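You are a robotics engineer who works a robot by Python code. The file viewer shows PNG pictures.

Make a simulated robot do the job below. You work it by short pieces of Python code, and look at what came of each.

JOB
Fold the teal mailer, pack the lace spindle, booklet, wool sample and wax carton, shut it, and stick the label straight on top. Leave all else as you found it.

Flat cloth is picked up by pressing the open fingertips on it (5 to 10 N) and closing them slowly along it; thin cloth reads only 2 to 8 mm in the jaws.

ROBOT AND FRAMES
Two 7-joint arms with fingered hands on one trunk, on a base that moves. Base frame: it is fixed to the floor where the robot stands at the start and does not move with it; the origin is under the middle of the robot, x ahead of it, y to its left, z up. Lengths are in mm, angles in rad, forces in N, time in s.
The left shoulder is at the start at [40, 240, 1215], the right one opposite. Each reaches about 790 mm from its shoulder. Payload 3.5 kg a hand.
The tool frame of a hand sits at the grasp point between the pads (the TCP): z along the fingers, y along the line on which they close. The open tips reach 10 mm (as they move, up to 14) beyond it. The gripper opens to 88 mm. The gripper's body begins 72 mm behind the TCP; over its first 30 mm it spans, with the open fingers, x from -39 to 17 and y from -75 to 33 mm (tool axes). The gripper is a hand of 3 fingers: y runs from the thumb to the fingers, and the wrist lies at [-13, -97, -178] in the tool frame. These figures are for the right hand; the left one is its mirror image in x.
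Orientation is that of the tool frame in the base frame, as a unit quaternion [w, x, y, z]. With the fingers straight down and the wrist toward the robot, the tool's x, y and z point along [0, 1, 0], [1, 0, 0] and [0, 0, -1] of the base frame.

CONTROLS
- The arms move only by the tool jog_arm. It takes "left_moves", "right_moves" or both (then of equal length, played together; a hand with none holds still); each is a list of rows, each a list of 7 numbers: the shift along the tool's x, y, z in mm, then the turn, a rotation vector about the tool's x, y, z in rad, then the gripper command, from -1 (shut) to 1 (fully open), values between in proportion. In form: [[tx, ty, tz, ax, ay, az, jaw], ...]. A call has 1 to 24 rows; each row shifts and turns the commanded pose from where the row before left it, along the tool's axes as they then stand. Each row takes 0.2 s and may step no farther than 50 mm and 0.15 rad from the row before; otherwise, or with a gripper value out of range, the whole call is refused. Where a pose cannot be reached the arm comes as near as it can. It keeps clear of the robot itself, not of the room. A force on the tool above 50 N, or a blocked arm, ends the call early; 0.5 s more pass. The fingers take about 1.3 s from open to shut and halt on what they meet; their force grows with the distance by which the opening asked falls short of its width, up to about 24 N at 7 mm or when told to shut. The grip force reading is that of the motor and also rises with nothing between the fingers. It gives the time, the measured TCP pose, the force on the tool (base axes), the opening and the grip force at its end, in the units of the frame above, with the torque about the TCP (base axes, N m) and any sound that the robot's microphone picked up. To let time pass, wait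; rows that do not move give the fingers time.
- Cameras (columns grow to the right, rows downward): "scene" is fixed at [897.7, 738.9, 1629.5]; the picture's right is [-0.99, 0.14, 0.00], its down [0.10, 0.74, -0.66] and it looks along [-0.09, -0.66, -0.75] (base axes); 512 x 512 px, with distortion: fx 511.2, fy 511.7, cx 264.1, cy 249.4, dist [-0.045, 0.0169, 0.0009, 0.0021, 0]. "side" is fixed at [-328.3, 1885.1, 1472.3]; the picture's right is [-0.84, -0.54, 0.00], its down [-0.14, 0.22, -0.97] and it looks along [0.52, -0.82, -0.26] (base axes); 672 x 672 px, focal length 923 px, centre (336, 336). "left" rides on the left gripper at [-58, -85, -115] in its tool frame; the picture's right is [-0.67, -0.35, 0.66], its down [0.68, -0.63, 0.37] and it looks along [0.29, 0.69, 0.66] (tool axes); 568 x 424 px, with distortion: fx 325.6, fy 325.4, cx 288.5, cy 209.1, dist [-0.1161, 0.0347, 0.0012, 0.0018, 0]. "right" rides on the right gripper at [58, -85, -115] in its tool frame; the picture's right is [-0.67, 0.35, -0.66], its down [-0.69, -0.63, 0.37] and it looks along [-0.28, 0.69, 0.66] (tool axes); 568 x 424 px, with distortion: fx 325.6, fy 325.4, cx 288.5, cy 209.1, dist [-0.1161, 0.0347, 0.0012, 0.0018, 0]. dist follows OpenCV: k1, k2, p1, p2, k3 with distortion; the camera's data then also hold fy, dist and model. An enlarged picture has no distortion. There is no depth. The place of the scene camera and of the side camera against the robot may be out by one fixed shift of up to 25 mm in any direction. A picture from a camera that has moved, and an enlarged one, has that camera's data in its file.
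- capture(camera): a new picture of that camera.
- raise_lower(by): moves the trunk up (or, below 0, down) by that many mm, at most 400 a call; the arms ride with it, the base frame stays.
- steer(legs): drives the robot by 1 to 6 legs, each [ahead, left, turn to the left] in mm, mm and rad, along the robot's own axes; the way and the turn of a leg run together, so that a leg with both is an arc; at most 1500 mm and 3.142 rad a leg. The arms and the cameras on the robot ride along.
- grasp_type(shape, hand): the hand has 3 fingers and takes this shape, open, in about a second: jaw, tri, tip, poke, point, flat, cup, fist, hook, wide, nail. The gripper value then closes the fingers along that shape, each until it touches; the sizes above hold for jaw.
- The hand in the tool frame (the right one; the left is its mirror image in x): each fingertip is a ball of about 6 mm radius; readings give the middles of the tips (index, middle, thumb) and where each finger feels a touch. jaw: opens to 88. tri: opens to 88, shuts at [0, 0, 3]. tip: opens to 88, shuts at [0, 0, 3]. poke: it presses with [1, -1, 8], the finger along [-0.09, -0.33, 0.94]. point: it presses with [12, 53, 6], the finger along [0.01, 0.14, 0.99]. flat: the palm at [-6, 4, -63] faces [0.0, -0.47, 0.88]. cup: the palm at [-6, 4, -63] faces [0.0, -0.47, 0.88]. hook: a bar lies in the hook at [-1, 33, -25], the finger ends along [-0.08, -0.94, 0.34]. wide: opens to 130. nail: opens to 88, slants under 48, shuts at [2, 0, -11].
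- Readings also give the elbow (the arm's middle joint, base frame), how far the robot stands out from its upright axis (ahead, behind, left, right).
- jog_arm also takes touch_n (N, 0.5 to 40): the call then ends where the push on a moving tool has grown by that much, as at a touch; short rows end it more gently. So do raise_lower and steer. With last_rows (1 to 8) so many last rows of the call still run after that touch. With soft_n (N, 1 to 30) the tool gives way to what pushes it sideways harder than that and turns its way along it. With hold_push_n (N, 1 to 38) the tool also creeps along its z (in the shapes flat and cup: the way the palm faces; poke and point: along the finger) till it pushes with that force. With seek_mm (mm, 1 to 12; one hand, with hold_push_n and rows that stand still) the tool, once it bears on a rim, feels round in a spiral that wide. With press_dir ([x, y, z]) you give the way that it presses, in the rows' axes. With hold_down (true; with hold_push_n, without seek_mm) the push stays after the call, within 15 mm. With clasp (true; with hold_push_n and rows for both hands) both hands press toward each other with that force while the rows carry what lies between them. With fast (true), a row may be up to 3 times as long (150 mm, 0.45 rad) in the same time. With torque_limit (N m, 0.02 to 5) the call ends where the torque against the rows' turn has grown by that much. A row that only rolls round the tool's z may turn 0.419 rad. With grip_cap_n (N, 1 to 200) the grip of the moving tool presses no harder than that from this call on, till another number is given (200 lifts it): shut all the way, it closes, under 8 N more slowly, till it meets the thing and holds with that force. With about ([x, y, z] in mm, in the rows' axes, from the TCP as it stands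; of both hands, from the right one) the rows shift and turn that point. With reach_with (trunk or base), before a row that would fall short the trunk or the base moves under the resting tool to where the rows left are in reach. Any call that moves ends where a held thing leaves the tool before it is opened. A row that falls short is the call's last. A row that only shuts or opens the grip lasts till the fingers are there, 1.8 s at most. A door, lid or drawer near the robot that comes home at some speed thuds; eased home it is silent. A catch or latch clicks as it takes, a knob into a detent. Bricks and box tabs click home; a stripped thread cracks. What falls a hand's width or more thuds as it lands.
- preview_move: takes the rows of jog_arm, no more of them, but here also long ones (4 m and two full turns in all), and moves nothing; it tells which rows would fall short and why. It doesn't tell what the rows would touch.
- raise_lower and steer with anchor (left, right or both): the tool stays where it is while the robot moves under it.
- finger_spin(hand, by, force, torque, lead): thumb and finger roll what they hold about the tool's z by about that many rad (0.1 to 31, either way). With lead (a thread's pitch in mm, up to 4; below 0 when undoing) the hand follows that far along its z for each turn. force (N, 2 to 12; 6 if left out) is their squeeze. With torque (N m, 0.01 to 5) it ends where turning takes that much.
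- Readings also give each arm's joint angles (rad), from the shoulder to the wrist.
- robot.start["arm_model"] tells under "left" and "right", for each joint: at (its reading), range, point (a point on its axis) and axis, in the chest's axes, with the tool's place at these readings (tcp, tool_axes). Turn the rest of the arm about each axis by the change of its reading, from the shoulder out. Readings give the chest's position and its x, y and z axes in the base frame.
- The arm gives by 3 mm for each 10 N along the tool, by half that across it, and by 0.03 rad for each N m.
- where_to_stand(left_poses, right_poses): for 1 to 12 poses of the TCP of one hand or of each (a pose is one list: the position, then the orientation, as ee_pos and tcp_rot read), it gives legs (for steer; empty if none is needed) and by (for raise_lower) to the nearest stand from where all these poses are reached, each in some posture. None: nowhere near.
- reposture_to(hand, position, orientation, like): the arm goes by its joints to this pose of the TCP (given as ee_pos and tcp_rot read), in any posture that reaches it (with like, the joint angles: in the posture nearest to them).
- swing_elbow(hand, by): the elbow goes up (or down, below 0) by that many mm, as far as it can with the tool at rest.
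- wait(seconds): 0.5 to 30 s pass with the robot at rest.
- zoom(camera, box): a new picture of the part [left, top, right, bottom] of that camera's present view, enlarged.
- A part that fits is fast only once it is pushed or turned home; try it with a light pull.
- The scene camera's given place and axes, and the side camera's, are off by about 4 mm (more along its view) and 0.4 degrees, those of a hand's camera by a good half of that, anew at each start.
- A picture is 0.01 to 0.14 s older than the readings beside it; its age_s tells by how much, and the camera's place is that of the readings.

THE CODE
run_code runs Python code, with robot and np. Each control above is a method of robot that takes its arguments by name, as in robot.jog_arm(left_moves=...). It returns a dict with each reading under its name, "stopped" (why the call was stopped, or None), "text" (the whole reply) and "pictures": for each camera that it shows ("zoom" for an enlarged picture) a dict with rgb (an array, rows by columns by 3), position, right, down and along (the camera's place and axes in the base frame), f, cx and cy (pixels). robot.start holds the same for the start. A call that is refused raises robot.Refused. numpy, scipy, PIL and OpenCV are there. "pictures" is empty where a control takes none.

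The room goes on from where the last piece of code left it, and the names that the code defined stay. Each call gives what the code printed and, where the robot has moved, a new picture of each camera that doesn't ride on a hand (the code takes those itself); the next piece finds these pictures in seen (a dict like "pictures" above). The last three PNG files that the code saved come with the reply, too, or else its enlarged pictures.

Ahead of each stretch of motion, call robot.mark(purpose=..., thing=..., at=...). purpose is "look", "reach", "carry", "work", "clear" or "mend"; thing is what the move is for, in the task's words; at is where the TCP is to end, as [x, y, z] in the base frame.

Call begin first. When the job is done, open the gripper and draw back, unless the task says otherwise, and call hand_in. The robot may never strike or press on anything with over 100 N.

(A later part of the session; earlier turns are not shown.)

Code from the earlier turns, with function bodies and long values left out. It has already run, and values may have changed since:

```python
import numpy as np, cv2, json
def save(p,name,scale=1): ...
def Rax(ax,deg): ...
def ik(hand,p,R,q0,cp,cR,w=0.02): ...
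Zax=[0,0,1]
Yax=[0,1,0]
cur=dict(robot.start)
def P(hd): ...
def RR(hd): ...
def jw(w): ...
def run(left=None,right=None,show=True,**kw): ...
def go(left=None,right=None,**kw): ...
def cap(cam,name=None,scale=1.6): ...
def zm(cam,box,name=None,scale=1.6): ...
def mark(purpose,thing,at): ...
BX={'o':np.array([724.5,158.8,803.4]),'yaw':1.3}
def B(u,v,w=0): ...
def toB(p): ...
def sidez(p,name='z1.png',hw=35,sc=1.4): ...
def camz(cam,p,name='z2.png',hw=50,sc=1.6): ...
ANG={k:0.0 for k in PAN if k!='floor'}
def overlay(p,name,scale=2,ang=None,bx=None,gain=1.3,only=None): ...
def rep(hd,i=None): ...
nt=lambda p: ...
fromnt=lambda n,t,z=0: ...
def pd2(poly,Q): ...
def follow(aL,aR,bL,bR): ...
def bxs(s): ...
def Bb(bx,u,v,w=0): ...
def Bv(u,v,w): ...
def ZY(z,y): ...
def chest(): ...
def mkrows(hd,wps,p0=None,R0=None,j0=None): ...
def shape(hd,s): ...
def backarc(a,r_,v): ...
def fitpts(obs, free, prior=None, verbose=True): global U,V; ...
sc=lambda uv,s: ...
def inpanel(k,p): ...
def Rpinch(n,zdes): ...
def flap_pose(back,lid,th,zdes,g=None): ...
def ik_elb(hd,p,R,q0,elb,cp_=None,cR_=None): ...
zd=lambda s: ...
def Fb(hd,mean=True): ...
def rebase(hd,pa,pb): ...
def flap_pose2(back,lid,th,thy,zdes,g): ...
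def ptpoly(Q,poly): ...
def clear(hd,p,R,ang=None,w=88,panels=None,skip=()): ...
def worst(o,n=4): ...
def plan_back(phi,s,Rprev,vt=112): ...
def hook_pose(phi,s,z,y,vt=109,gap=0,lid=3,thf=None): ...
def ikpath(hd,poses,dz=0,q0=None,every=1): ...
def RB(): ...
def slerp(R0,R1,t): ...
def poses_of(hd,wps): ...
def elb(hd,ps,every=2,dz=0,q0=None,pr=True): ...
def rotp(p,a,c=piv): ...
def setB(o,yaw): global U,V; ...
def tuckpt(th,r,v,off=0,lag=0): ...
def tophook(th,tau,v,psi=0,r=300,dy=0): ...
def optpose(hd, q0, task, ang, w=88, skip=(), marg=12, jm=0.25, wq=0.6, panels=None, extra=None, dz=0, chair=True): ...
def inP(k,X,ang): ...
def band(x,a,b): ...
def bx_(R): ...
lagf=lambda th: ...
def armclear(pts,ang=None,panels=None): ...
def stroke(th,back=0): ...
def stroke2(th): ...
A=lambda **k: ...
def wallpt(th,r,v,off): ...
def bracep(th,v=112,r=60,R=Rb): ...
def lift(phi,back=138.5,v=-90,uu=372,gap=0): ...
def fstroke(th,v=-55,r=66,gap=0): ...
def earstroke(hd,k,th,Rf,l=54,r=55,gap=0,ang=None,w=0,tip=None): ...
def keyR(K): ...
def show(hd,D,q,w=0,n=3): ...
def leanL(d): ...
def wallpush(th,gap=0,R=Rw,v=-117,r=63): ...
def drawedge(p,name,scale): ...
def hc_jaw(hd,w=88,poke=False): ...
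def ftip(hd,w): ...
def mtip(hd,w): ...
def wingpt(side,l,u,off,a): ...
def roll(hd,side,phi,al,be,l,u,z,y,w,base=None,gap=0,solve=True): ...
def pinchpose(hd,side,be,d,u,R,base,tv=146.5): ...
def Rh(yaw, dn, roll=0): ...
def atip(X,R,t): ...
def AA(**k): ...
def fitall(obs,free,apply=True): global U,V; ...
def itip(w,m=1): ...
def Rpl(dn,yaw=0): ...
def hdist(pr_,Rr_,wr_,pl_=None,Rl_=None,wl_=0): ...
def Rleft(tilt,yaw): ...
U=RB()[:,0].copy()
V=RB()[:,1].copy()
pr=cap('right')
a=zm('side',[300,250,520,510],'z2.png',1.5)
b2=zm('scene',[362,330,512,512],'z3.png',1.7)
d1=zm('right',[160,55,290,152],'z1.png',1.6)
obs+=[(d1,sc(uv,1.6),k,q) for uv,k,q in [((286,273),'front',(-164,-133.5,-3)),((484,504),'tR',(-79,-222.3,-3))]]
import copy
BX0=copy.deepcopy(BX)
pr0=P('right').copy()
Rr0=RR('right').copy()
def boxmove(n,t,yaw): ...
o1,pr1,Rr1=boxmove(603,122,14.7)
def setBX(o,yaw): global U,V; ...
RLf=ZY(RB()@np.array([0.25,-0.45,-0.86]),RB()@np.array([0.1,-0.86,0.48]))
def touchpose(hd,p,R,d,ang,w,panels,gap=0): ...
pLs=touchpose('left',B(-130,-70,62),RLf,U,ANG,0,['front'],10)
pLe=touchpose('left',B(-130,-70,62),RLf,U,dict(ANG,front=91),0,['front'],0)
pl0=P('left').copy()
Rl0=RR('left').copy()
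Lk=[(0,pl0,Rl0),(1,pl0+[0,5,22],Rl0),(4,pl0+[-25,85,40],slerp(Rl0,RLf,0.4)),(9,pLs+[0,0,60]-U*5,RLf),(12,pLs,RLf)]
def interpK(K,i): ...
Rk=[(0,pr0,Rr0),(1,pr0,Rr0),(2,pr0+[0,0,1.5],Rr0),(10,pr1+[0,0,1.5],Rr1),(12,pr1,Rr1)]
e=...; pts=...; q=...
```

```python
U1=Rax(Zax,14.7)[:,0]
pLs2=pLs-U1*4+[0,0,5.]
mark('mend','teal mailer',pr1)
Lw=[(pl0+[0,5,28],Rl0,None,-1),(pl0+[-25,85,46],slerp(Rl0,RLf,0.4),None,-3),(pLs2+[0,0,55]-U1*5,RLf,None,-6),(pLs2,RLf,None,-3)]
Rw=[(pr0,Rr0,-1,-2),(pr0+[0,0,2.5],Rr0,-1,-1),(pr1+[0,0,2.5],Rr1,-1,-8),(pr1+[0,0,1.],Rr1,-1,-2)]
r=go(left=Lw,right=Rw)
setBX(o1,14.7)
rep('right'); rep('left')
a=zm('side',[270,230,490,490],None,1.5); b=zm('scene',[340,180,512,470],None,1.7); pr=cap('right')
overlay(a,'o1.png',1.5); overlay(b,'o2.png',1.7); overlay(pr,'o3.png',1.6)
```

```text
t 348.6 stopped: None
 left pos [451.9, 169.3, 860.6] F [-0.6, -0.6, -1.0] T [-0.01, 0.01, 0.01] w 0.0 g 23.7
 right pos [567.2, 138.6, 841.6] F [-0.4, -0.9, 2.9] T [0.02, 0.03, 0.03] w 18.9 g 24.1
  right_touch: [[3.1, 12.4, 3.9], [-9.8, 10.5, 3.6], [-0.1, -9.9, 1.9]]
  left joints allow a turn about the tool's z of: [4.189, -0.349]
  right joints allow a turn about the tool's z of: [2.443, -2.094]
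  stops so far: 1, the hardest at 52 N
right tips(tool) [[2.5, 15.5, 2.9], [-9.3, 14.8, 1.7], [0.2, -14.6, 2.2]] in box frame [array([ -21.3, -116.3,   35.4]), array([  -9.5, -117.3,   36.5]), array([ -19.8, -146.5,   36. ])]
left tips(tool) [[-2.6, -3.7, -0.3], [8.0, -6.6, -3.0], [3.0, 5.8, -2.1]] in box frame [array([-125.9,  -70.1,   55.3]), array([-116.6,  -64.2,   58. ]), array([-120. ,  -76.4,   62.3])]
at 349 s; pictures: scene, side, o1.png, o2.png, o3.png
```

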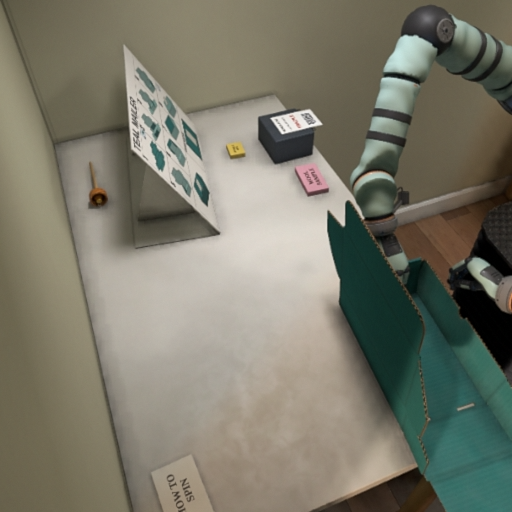

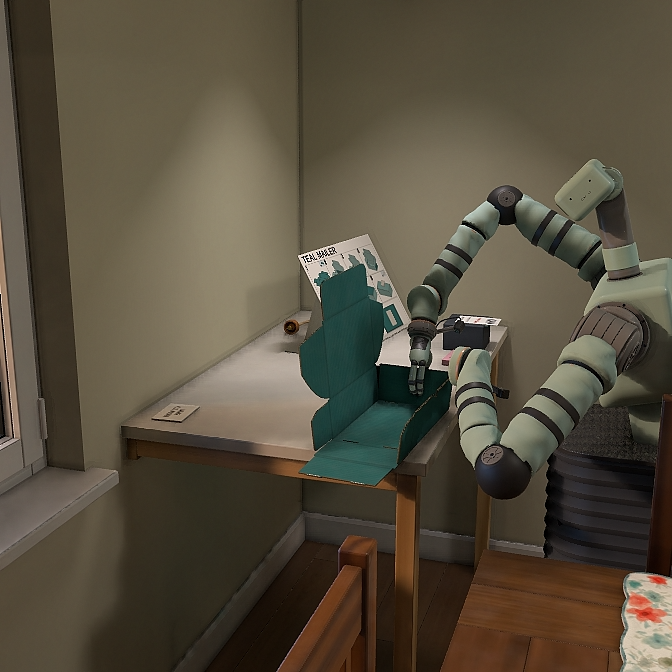

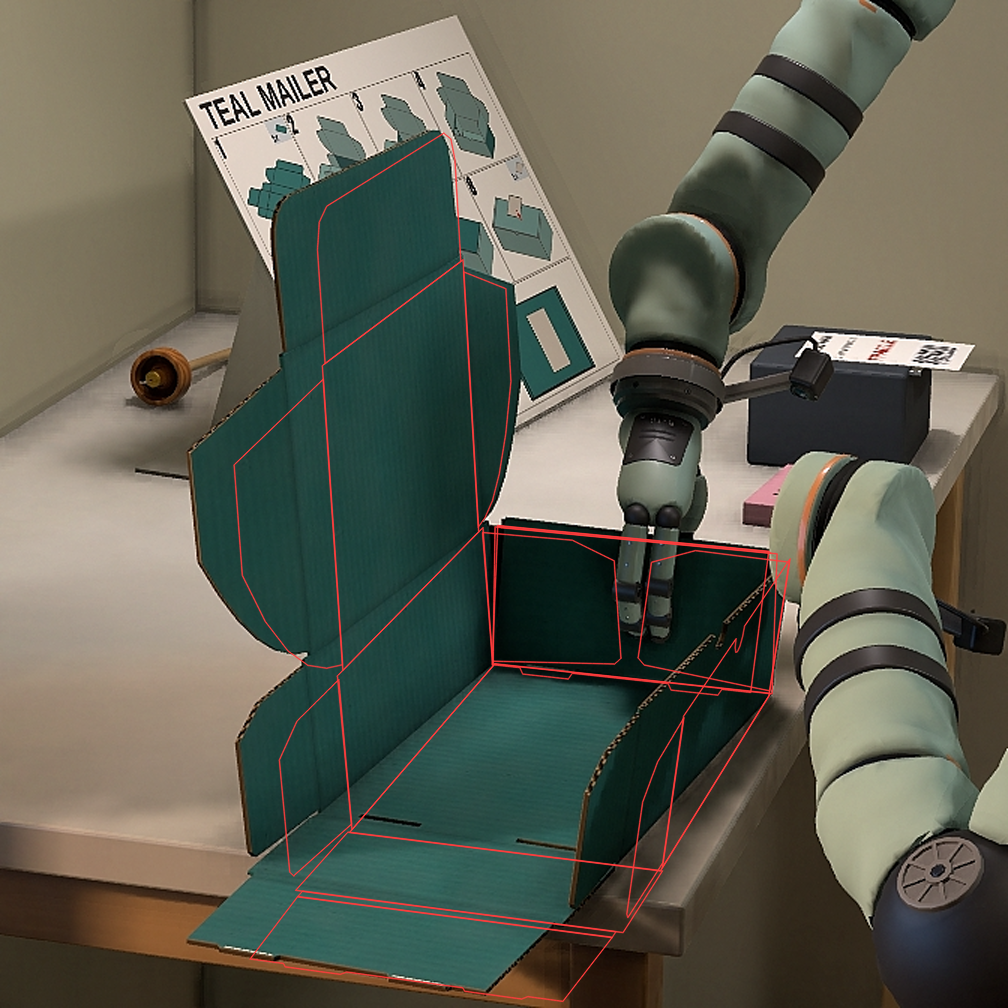

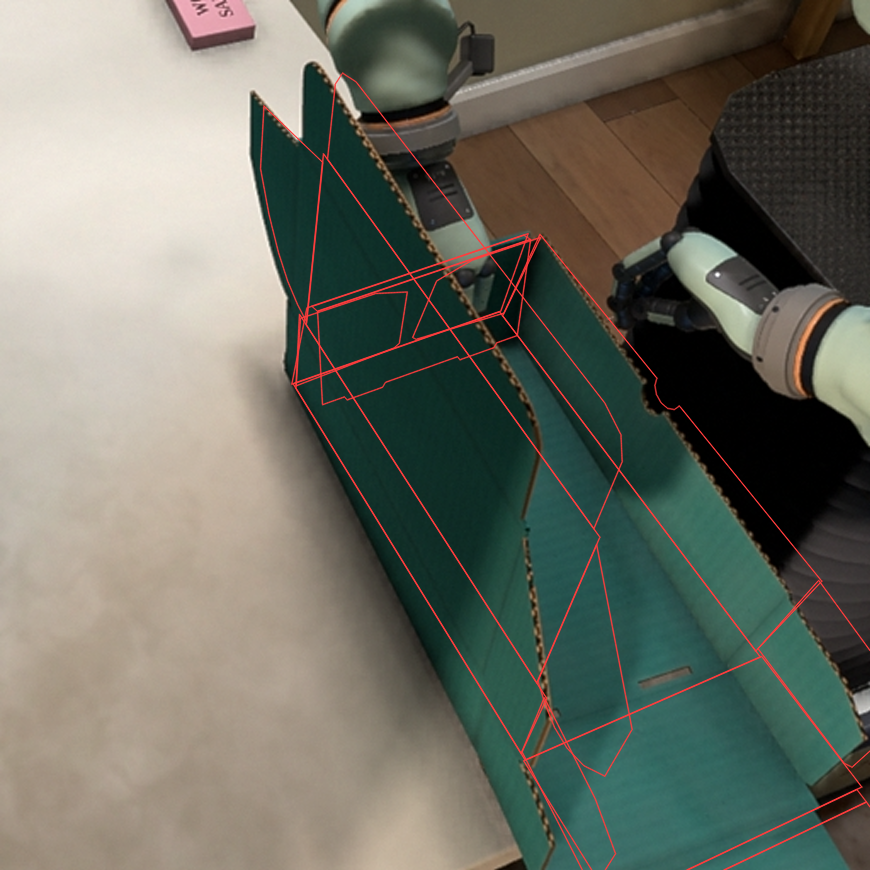

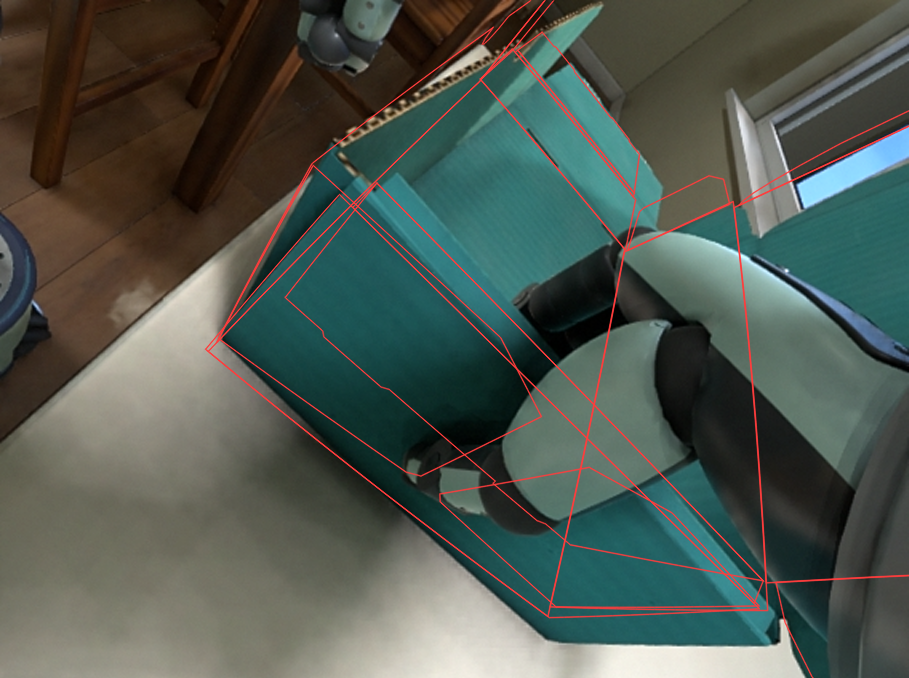

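```python
obs=[(a,sc(uv,1.5),k,q) for uv,k,q in [((188,940),'iL',(75.5,309.5,0)),((489,989),'iL',(-75.5,309.5,0)),((252,853),'ebL',(86,210,-1.5)),((575,906),'efL',(-86,210,-1.5)),((461,259),'lid',(325,-127,-1.5)),((282,353),'lid',(325,127,-1.5)),((514,286),'flR',(292,-201,-1.5)),((190,452),'flL',(292,201,-1.5)),((304,654),'back',(165,134,-1.5)),((394,821),'floor',(43.5,131.5,0)),((586,793),'efL',(-146.5,212,-1.5)),((239,744),'ebL',(146.5,212,-1.5))]]
obs+=[(b,sc(uv,1.7),k,q) for uv,k,q in [((286,375),'back',(81.5,-136,-3)),((253,93),'flR',(292,-201,-1.5)),((665,678),'floor',(-43.5,131.5,0)),((541,237),'front',(-164,-134.5,-1.5)),((527,530),'lid',(325,127,-1.5)),((863,738),'efL',(-146.5,212,-1.5))]]
obs+=[(pr,sc(uv,1.6),k,q) for uv,k,q in [((220,338),'sR',(-82.5,-138.5,-3)),((548,639),'sR',(82.5,-138.5,-3)),((333,141),'front',(-164,-133.5,-3))]]
fitall(obs,['x','y','z','yaw','ru','rv','front','back','lid'],apply=False)
fitall(obs,['x','y','yaw','front','back','lid'])
rep('right')
z=sidez(B(0,-130,45),None,42,1.5); overlay(z,'o1.png',1.5,gain=2.6)
z2=sidez(B(70,-130,80),None,14,1.3); save(np.clip(z2['rgb']*2.0,0,255).astype(np.uint8),'z2.png',1.3)
z3=camz('scene',B(-80,-130,60),None,22,1.6); save(np.clip(z3['rgb']*1.5,0,255).astype(np.uint8),'z3.png',1.6)
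```

```text
{'x': np.float64(11.1), 'y': np.float64(-2.1), 'z': np.float64(1.1), 'yaw': np.float64(-4.5), 'ru': np.float64(0.1), 'rv': np.float64(0.3), 'front': np.float64(0.6), 'back': np.float64(-0.0), 'lid': np.float64(-1.6)}
fit [563.4 268.9 804.5] 10.24 nt [613.2 117.2] {'front': 84.4, 'back': 84.8, 'lid': -0.4, 'efL': 0.3, 'ebL': -5.2, 'flL': -19.3, 'sL': 0.8, 'efR': 91.0, 'ebR': 91.0, 'flR': 2.2, 'sR': 90.0, 'tR': 66.0, 'iR': 99.0} res [2.6 2.2 2.4 1.2 2.8 0.8 1.3 1.4 4.1 1.3 0.8 1.3 0.3 1.5 3.  0.8 2.4 1.4 4.4 4.  1.9]
{'x': np.float64(11.3), 'y': np.float64(-2.9), 'yaw': np.float64(-4.5), 'front': np.float64(0.6), 'back': np.float64(-0.5), 'lid': np.float64(-1.4)}
fit [563.6 268.1 803.4] 10.19 nt [613.2 116.3] {'front': 84.4, 'back': 84.3, 'lid': -0.2, 'efL': 0.3, 'ebL': -5.2, 'flL': -19.3, 'sL': 0.8, 'efR': 91.0, 'ebR': 91.0, 'flR': 2.2, 'sR': 90.0, 'tR': 66.0, 'iR': 99.0} res [2.1 0.7 2.9 2.  2.5 1.5 1.1 1.5 4.6 1.3 1.3 1.4 0.8 1.4 2.  0.8 1.9 1.1 5.7 5.  3.3]
right tips(tool) [[2.5, 15.5, 2.9], [-9.3, 14.8, 1.7], [0.2, -14.6, 2.2]] in box frame [array([ -22.8, -112.7,   35.4]), array([ -10.9, -112.8,   36.5]), array([ -18.9, -142.7,   36. ])]
at 349 s; pictures: o1.png, z2.png, z3.png
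```

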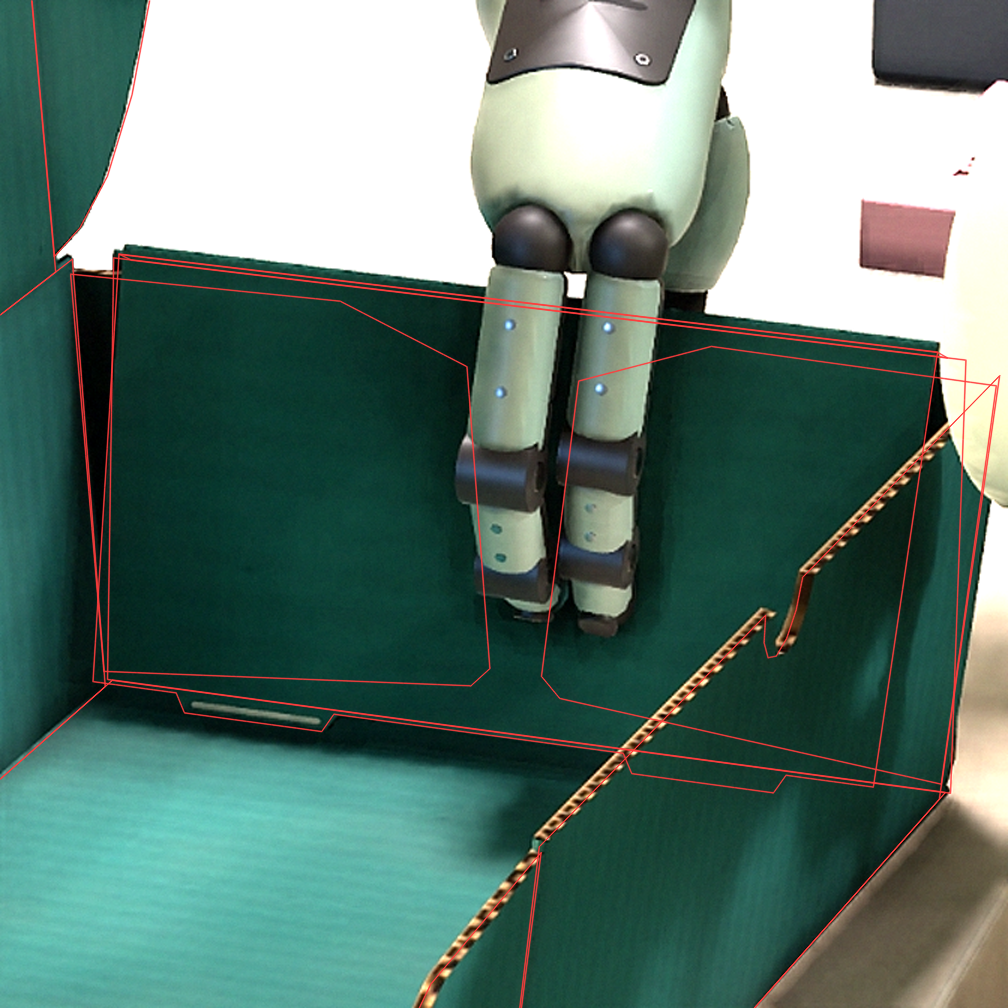

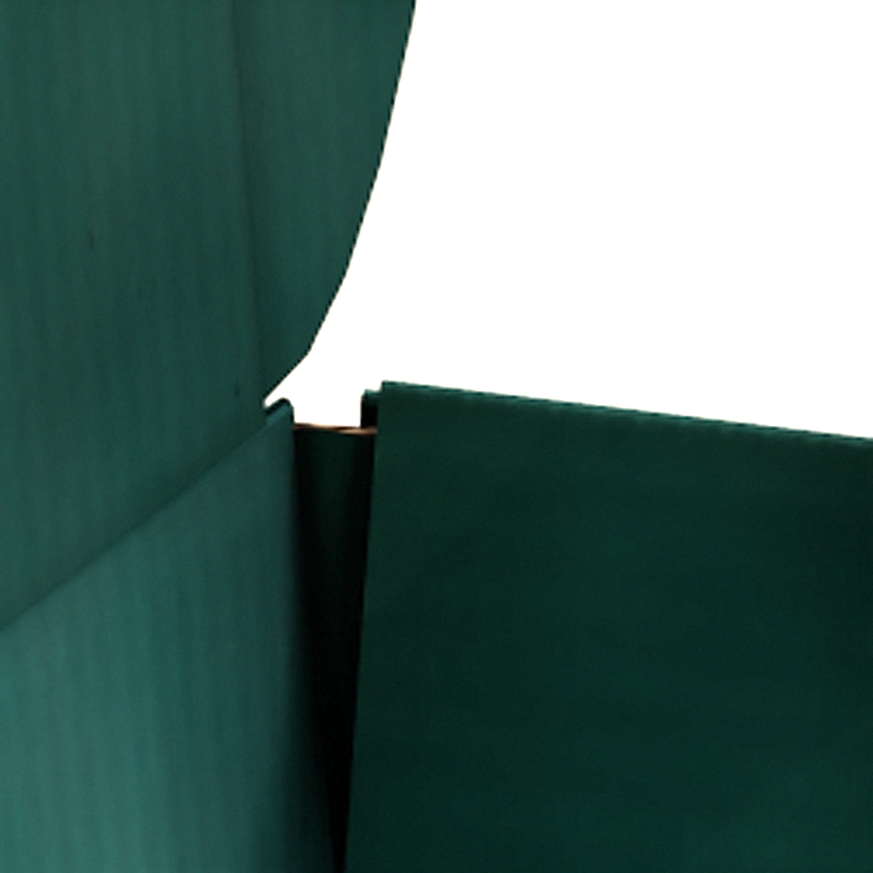

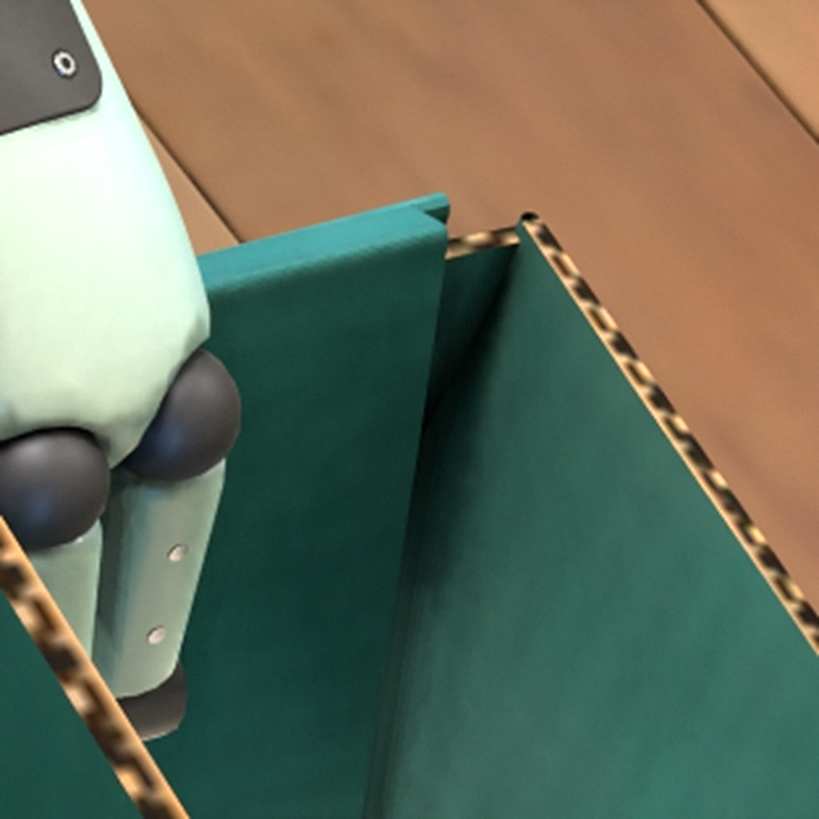

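```python
Rt=RB()@Rax(Yax,-15)@ZY([0,0,-1],[0,1,0])
print('z in box',(RB().T@Rt[:,2]).round(2))
pA=B(-16,-124,35); pB=B(-12,-122,17)
print(worst(hdist(pB,Rt,31,pLe,RLf,0),2),worst(clear('right',pB,Rt,ANG,31),5))
mark('work','teal mailer',pB)
r=run(right=mkrows('right',[(pA,Rt,jw(28),-4)],j0=jw(20)))
rep('right')
r=go(right=[(pB,Rt,jw(32),-6)],touch_n=6)
rep('right')
z=sidez(B(0,-130,55),None,42,1.5); overlay(z,'o1.png',1.5,gain=2.2)
pr=cap('right','z3.png',1.6)
```

```text
z in box [ 0.26  0.   -0.97]
[('p1/m2', 37.7), ('p1/m3', 39.1)] [('t3/sR', -1.9), ('t2/sR', -0.1), ('t1/sR', 0.6), ('t3/efR', 3.4), ('i3/iR', 3.6)]
t 350.6 stopped: None
 left pos [452.1, 169.5, 860.9] F [0.2, -0.3, 0.0] T [0.0, -0.02, 0.01] w 0.0 g 24.0
 right pos [568.5, 143.1, 837.9] F [0.0, 0.5, -0.1] T [0.03, 0.01, 0.02] w 23.1 g 1.5
  right_touch: [[5.1, 14.1, 5.2], None, [0.3, -10.4, 1.2]]
  right joints allow a turn about the tool's z of: [1.745, -1.92]
  stops so far: 1, the hardest at 52 N
right tips(tool) [[5.6, 17.9, 3.3], [-8.3, 18.4, 3.0], [-0.6, -15.9, 2.0]] in box frame [array([ -21.8, -106. ,   29.8]), array([  -8.4, -105.5,   33.6]), array([ -16.3, -139.8,   32.8])]
t 352.4 stopped: None
 left pos [452.0, 169.2, 860.8] F [-0.1, -0.6, -0.4] T [-0.02, -0.01, 0.03] w 0.0 g 23.6
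 right pos [573.4, 145.7, 819.5] F [-0.7, -1.5, 2.3] T [0.12, 0.02, 0.05] w 32.0 g 0.0
  right_touch: [[4.8, 19.6, 5.1], [-9.1, 17.7, 5.0], [8.0, -13.8, -68.0]]
  right joints allow a turn about the tool's z of: [1.745, -1.92]
  stops so far: 1, the hardest at 52 N
right tips(tool) [[4.5, 22.6, 2.5], [-8.9, 23.2, 3.6], [-0.1, -21.0, 2.1]] in box frame [array([-15.7, -99.6,  12.6]), array([ -2.4, -99. ,  15.1]), array([ -11.5, -143.2,   14. ])]
at 352 s; pictures: scene, side, o1.png, z3.png
```

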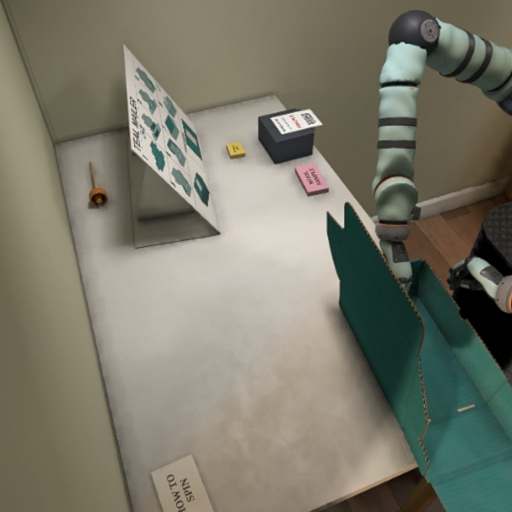

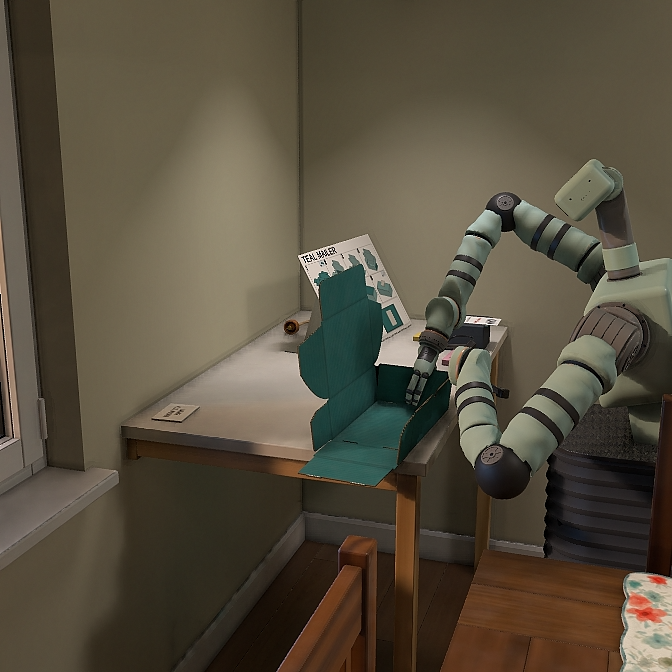

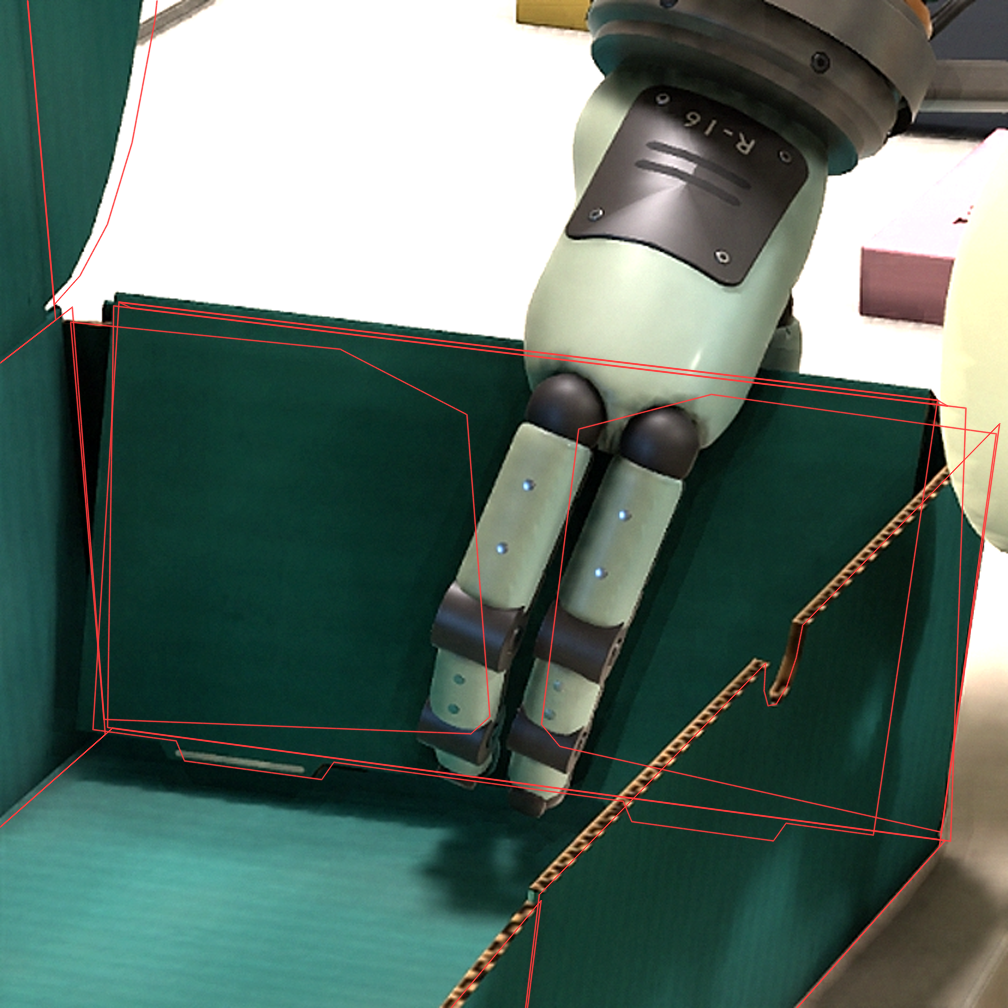

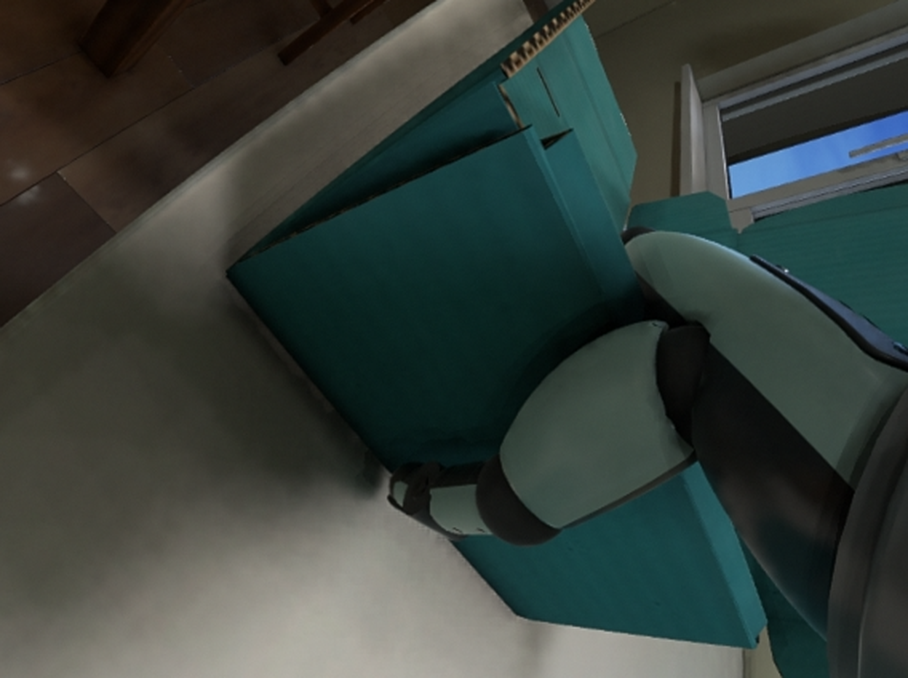

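```python
a=zm('side',[270,230,490,490],'z1.png',1.5); b=zm('scene',[340,180,512,470],'z2.png',1.7)
def autofit(pics,free,ang=None,n_iter=6,panels=None,verbose=True):
    pass
print(cur['left_fingertips'])
```

```text
[[-3.2, -5.9, 0.8], [8.1, -7.0, -2.1], [0.9, 6.7, -3.0]]
at 352 s; pictures: z1.png, z2.png
```

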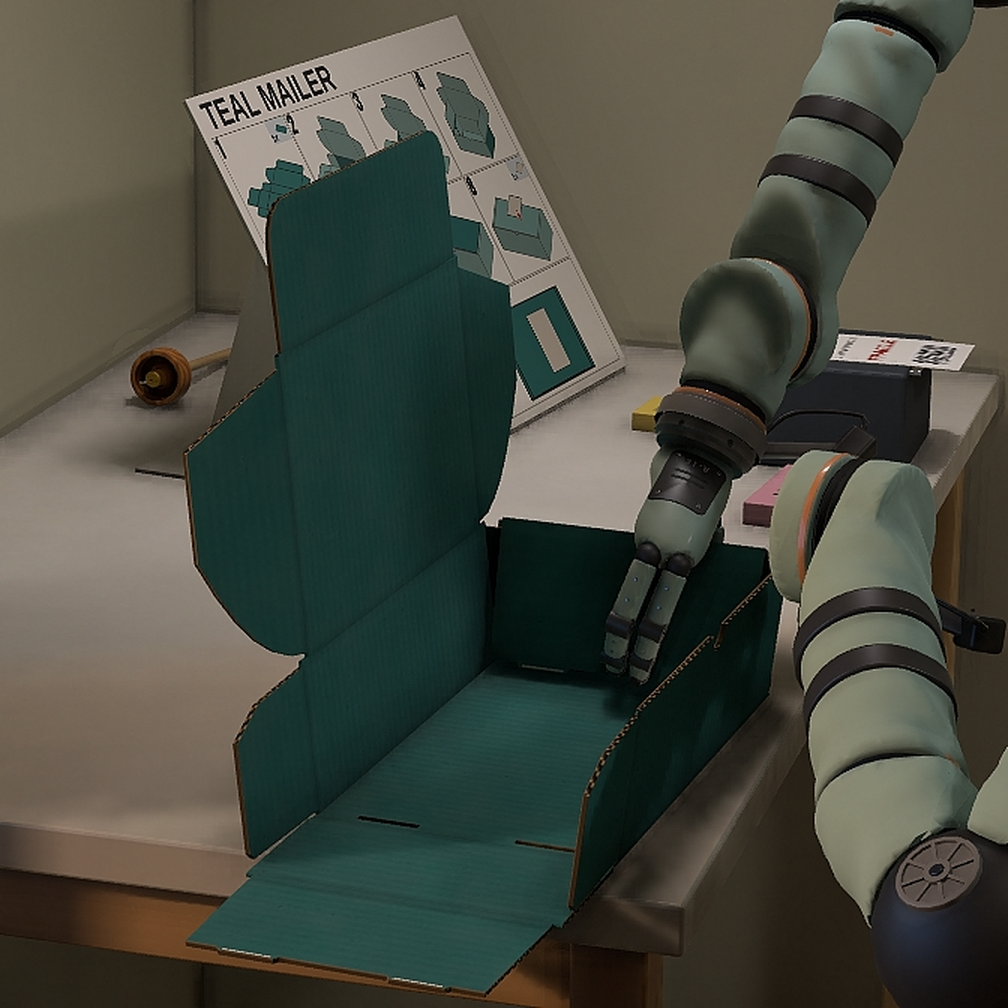

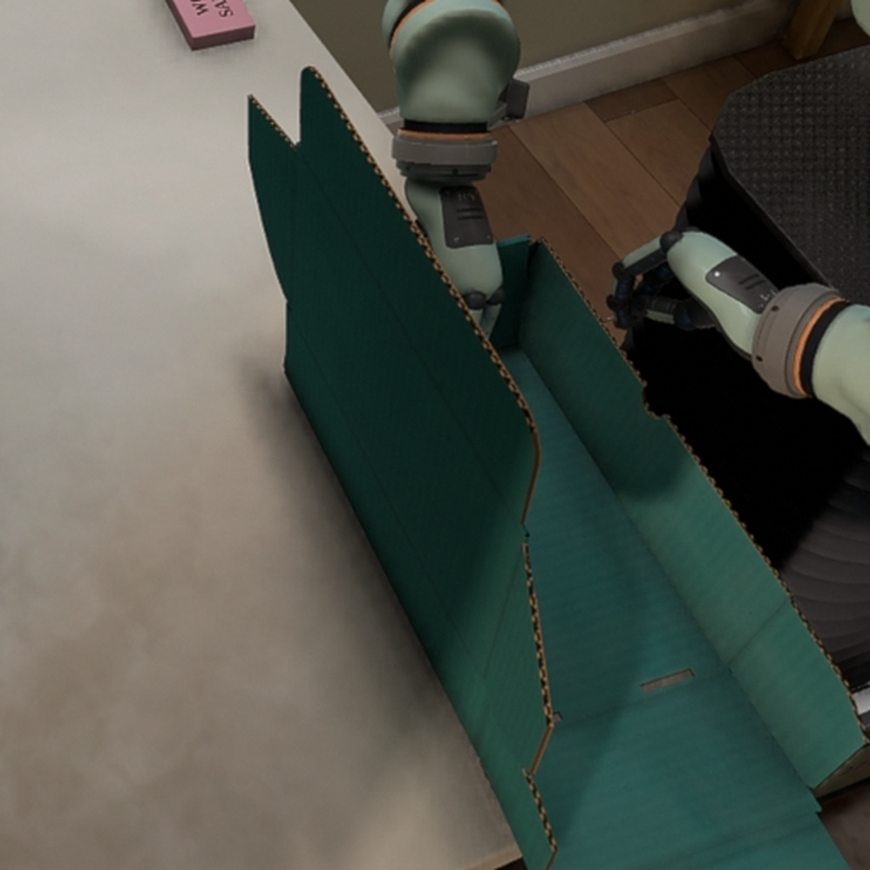

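```python
obs=[(a,sc(uv,1.5),k,q) for uv,k,q in [((187,942),'iL',(75.5,309.5,0)),((488,991),'iL',(-75.5,309.5,0)),((251,855),'ebL',(86,210,-1.5)),((574,908),'efL',(-86,210,-1.5)),((455,259),'lid',(325,-127,-1.5)),((277,354),'lid',(325,127,-1.5)),((510,287),'flR',(292,-201,-1.5)),((186,453),'flL',(292,201,-1.5)),((302,655),'back',(165,134,-1.5)),((390,822),'floor',(43.5,131.5,0)),((544,846),'floor',(-43.5,131.5,0)),((585,795),'efL',(-146.5,212,-1.5)),((237,745),'ebL',(146.5,212,-1.5))]]
obs+=[(b,sc(uv,1.7),k,q) for uv,k,q in [((286,375),'back',(81.5,-136,-3)),((251,96),'flR',(292,-201,-1.5)),((666,681),'floor',(-43.5,131.5,0)),((542,240),'front',(-164,-134.5,-1.5)),((526,535),'lid',(325,127,-1.5)),((865,742),'efL',(-146.5,212,-1.5))]]
obs+=[(pr,sc(uv,1.6),k,q) for uv,k,q in [((227,273),'sR',(-82.5,-138.5,-3)),((517,615),'sR',(82.5,-138.5,-3)),((501,68),'front',(-164,-133.5,-3)),((527,127),'sR',(-82.5,-222,-2))]]
fitall(obs,['x','y','yaw','front','back','lid','sR'])
rep('right')
ANG.update(tR=70,iR=90)
print([toB(P('right')+RR('right')@np.array(t)).round(1) for t in cur['right_touch'] if t])
RL=Rleft(22,8); LI=np.array([-3.2,-5,0.4])
R0=RR('left')
LP=[(B(-112,-60,110),slerp(R0,RL,0.2)),(B(-40,-45,125),slerp(R0,RL,0.6)),(B(22,-90,118),RL),(B(28,-128,100)-RL@LI,RL)]
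prev=(P('left'),R0); q=np.array(cur['left_joint angles'])
for p1,R1_ in LP:
    for f in (0.5,1):
        p=prev[0]+(p1-prev[0])*f; R=slerp(prev[1],R1_,f)
        q,e,ea,pts=ik('left',p,R,q,*chest(),0.005)
        print(toB(p).round(),round(e,1),q.round(2),'elb',nt(pts[3]).round(),round(pts[3][2]),worst(clear('left',p,R,ANG,0),3),worst(hdist(P('right'),RR('right'),32,p,R,0),2),worst(armclear(pts,ANG),1))
    prev=(p1,R1_)
```

```text
{'x': np.float64(0.4), 'y': np.float64(1.8), 'yaw': np.float64(0.1), 'front': np.float64(-0.4), 'back': np.float64(0.2), 'lid': np.float64(-0.9), 'sR': np.float64(6.8)}
fit [564.1 269.9 803.4] 10.26 nt [614.1 117.9] {'front': 84.0, 'back': 84.5, 'lid': -1.1, 'efL': 0.3, 'ebL': -5.2, 'flL': -19.3, 'sL': 0.8, 'efR': 91.0, 'ebR': 91.0, 'flR': 2.2, 'sR': 96.8, 'tR': 66.0, 'iR': 99.0} res [2.1 1.  2.8 2.1 2.  1.3 1.4 1.8 4.6 0.7 2.8 0.9 1.3 0.9 1.4 1.9 0.3 1.4 0.6 6.  5.2 3.2 0.8]
right tips(tool) [[4.5, 22.6, 2.5], [-8.9, 23.2, 3.6], [-0.1, -21.0, 2.1]] in box frame [array([ -16.5, -101.3,   12.6]), array([  -3.3, -100.7,   15.1]), array([ -12.4, -144.9,   14. ])]
[array([ -16.2, -104.2,   10. ]), array([  -2.8, -106.2,   13.7]), array([ -38.4, -137.9,   79.6])]
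[-120.  -70.   84.] 0.0 [ 0.71  0.95 -0.5   2.4   1.46 -0.96  0.06] elb [351. 473.] 900 [('m3/front', 12.7), ('m2/front', 21.1), ('t3/front', 22.9)] [('p1/m2', 54.1), ('p1/m3', 55.1)] [('wrist/front', 62.3)]
[-112.  -60.  110.] 0.0 [ 0.78  1.01 -0.46  2.38  1.61 -0.98  0.06] elb [364. 480.] 924 [('t3/front', 25.0), ('m3/front', 25.4), ('i3/front', 30.6)] [('p1/m3', 57.3), ('p1/m2', 58.7)] [('wrist/front', 81.2)]
[-76. -52. 118.] 0.0 [ 0.87  0.99 -0.46  2.21  1.81 -1.04 -0.06] elb [383. 470.] 934 [('t3/front', 26.6), ('i3/front', 30.4), ('t2/front', 34.4)] [('p1/m3', 41.1), ('p1/m2', 44.4)] [('wrist/front', 81.2)]
[-40. -45. 125.] 0.0 [ 0.97  0.96 -0.47  2.03  1.97 -1.13 -0.16] elb [403. 456.] 943 [('t3/front', 55.5), ('i3/front', 56.5), ('t2/front', 59.1)] [('p1/i3', 41.8), ('p2/m3', 43.2)] [('fore/efL', 90.9)]
[ -9. -67. 122.] 0.0 [ 1.08  0.86 -0.54  1.86  2.01 -1.2  -0.19] elb [431. 423.] 946 [('i3/tR', 52.3), ('i3/iR', 52.3), ('m3/tR', 54.4)] [('p2/i3', 17.9), ('p2/m3', 23.5)] [('wrist/lid', 73.7)]
[ 22. -90. 118.] 0.0 [ 1.19  0.75 -0.6   1.66  2.06 -1.26 -0.24] elb [455. 387.] 952 [('i3/tR', 34.4), ('i3/iR', 34.4), ('m3/iR', 35.5)] [('p2/i3', 19.3), ('p2/t3', 24.6)] [('wrist/lid', 35.9)]
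[  27. -111.  110.] 0.0 [ 1.21  0.7  -0.63  1.63  2.01 -1.24 -0.24] elb [461. 370.] 948 [('t3/iR', 19.1), ('t3/tR', 19.1), ('i3/iR', 19.1)] [('p2/i3', 19.4), ('p2/t3', 21.9)] [('wrist/lid', 30.1)]
[  32. -132.  102.] 0.0 [ 1.23  0.64 -0.65  1.58  1.97 -1.22 -0.24] elb [466. 352.] 944 [('t3/tR', 7.1), ('t3/iR', 7.3), ('t3/sR', 8.0)] [('p2/t2', 23.8), ('p2/i2', 25.3)] [('wrist/lid', 24.3)]
at 352 s; pictures: none, as the robot has not moved
```

```python
ANG.update(sR=91.5)
pt=B(26,-129,99)-RL@LI
mark('reach','teal mailer',pt)
r=go(left=[(LP[0][0],LP[0][1],None,-2),(LP[1][0],LP[1][1],None,-2),(LP[2][0],RL,None,-2),(pt,RL,None,-2)])
rep('left')
d3=camz('right',B(30,-131,90),None,45,1.6); overlay(d3,'o1.png',1.6,gain=2,only=['tR','sR'])
d2=camz('left',B(30,-131,90),None,45,1.6); overlay(d2,'o2.png',1.6,gain=2,only=['tR','sR'])
z=sidez(B(30,-130,90),None,20,1.3); overlay(z,'o3.png',1.3,gain=2,only=['tR','sR'])
```

```text
t 354.5 stopped: None
 left pos [616.6, 147.1, 904.5] F [-0.5, 0.0, 0.0] T [0.02, 0.05, 0.0] w 0.0 g 24.4
 right pos [573.8, 145.3, 819.2] F [-0.6, -0.8, -0.9] T [0.06, 0.02, 0.06] w 31.1 g 0.1
  right_touch: [[4.2, 17.9, 3.7], None, [7.7, -14.4, -68.9]]
  left joints allow a turn about the tool's z of: [1.571, -2.094]
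  stops so far: 1, the hardest at 52 N
left tips(tool) [[-3.2, -5.9, 0.8], [8.1, -7.0, -2.1], [0.9, 6.7, -3.0]] in box frame [array([  25.9, -125.5,   98.2]), array([  36.8, -121.9,  100.4]), array([  31.4, -135.1,  106.4])]
at 354 s; pictures: scene, side, o1.png, o2.png, o3.png
```

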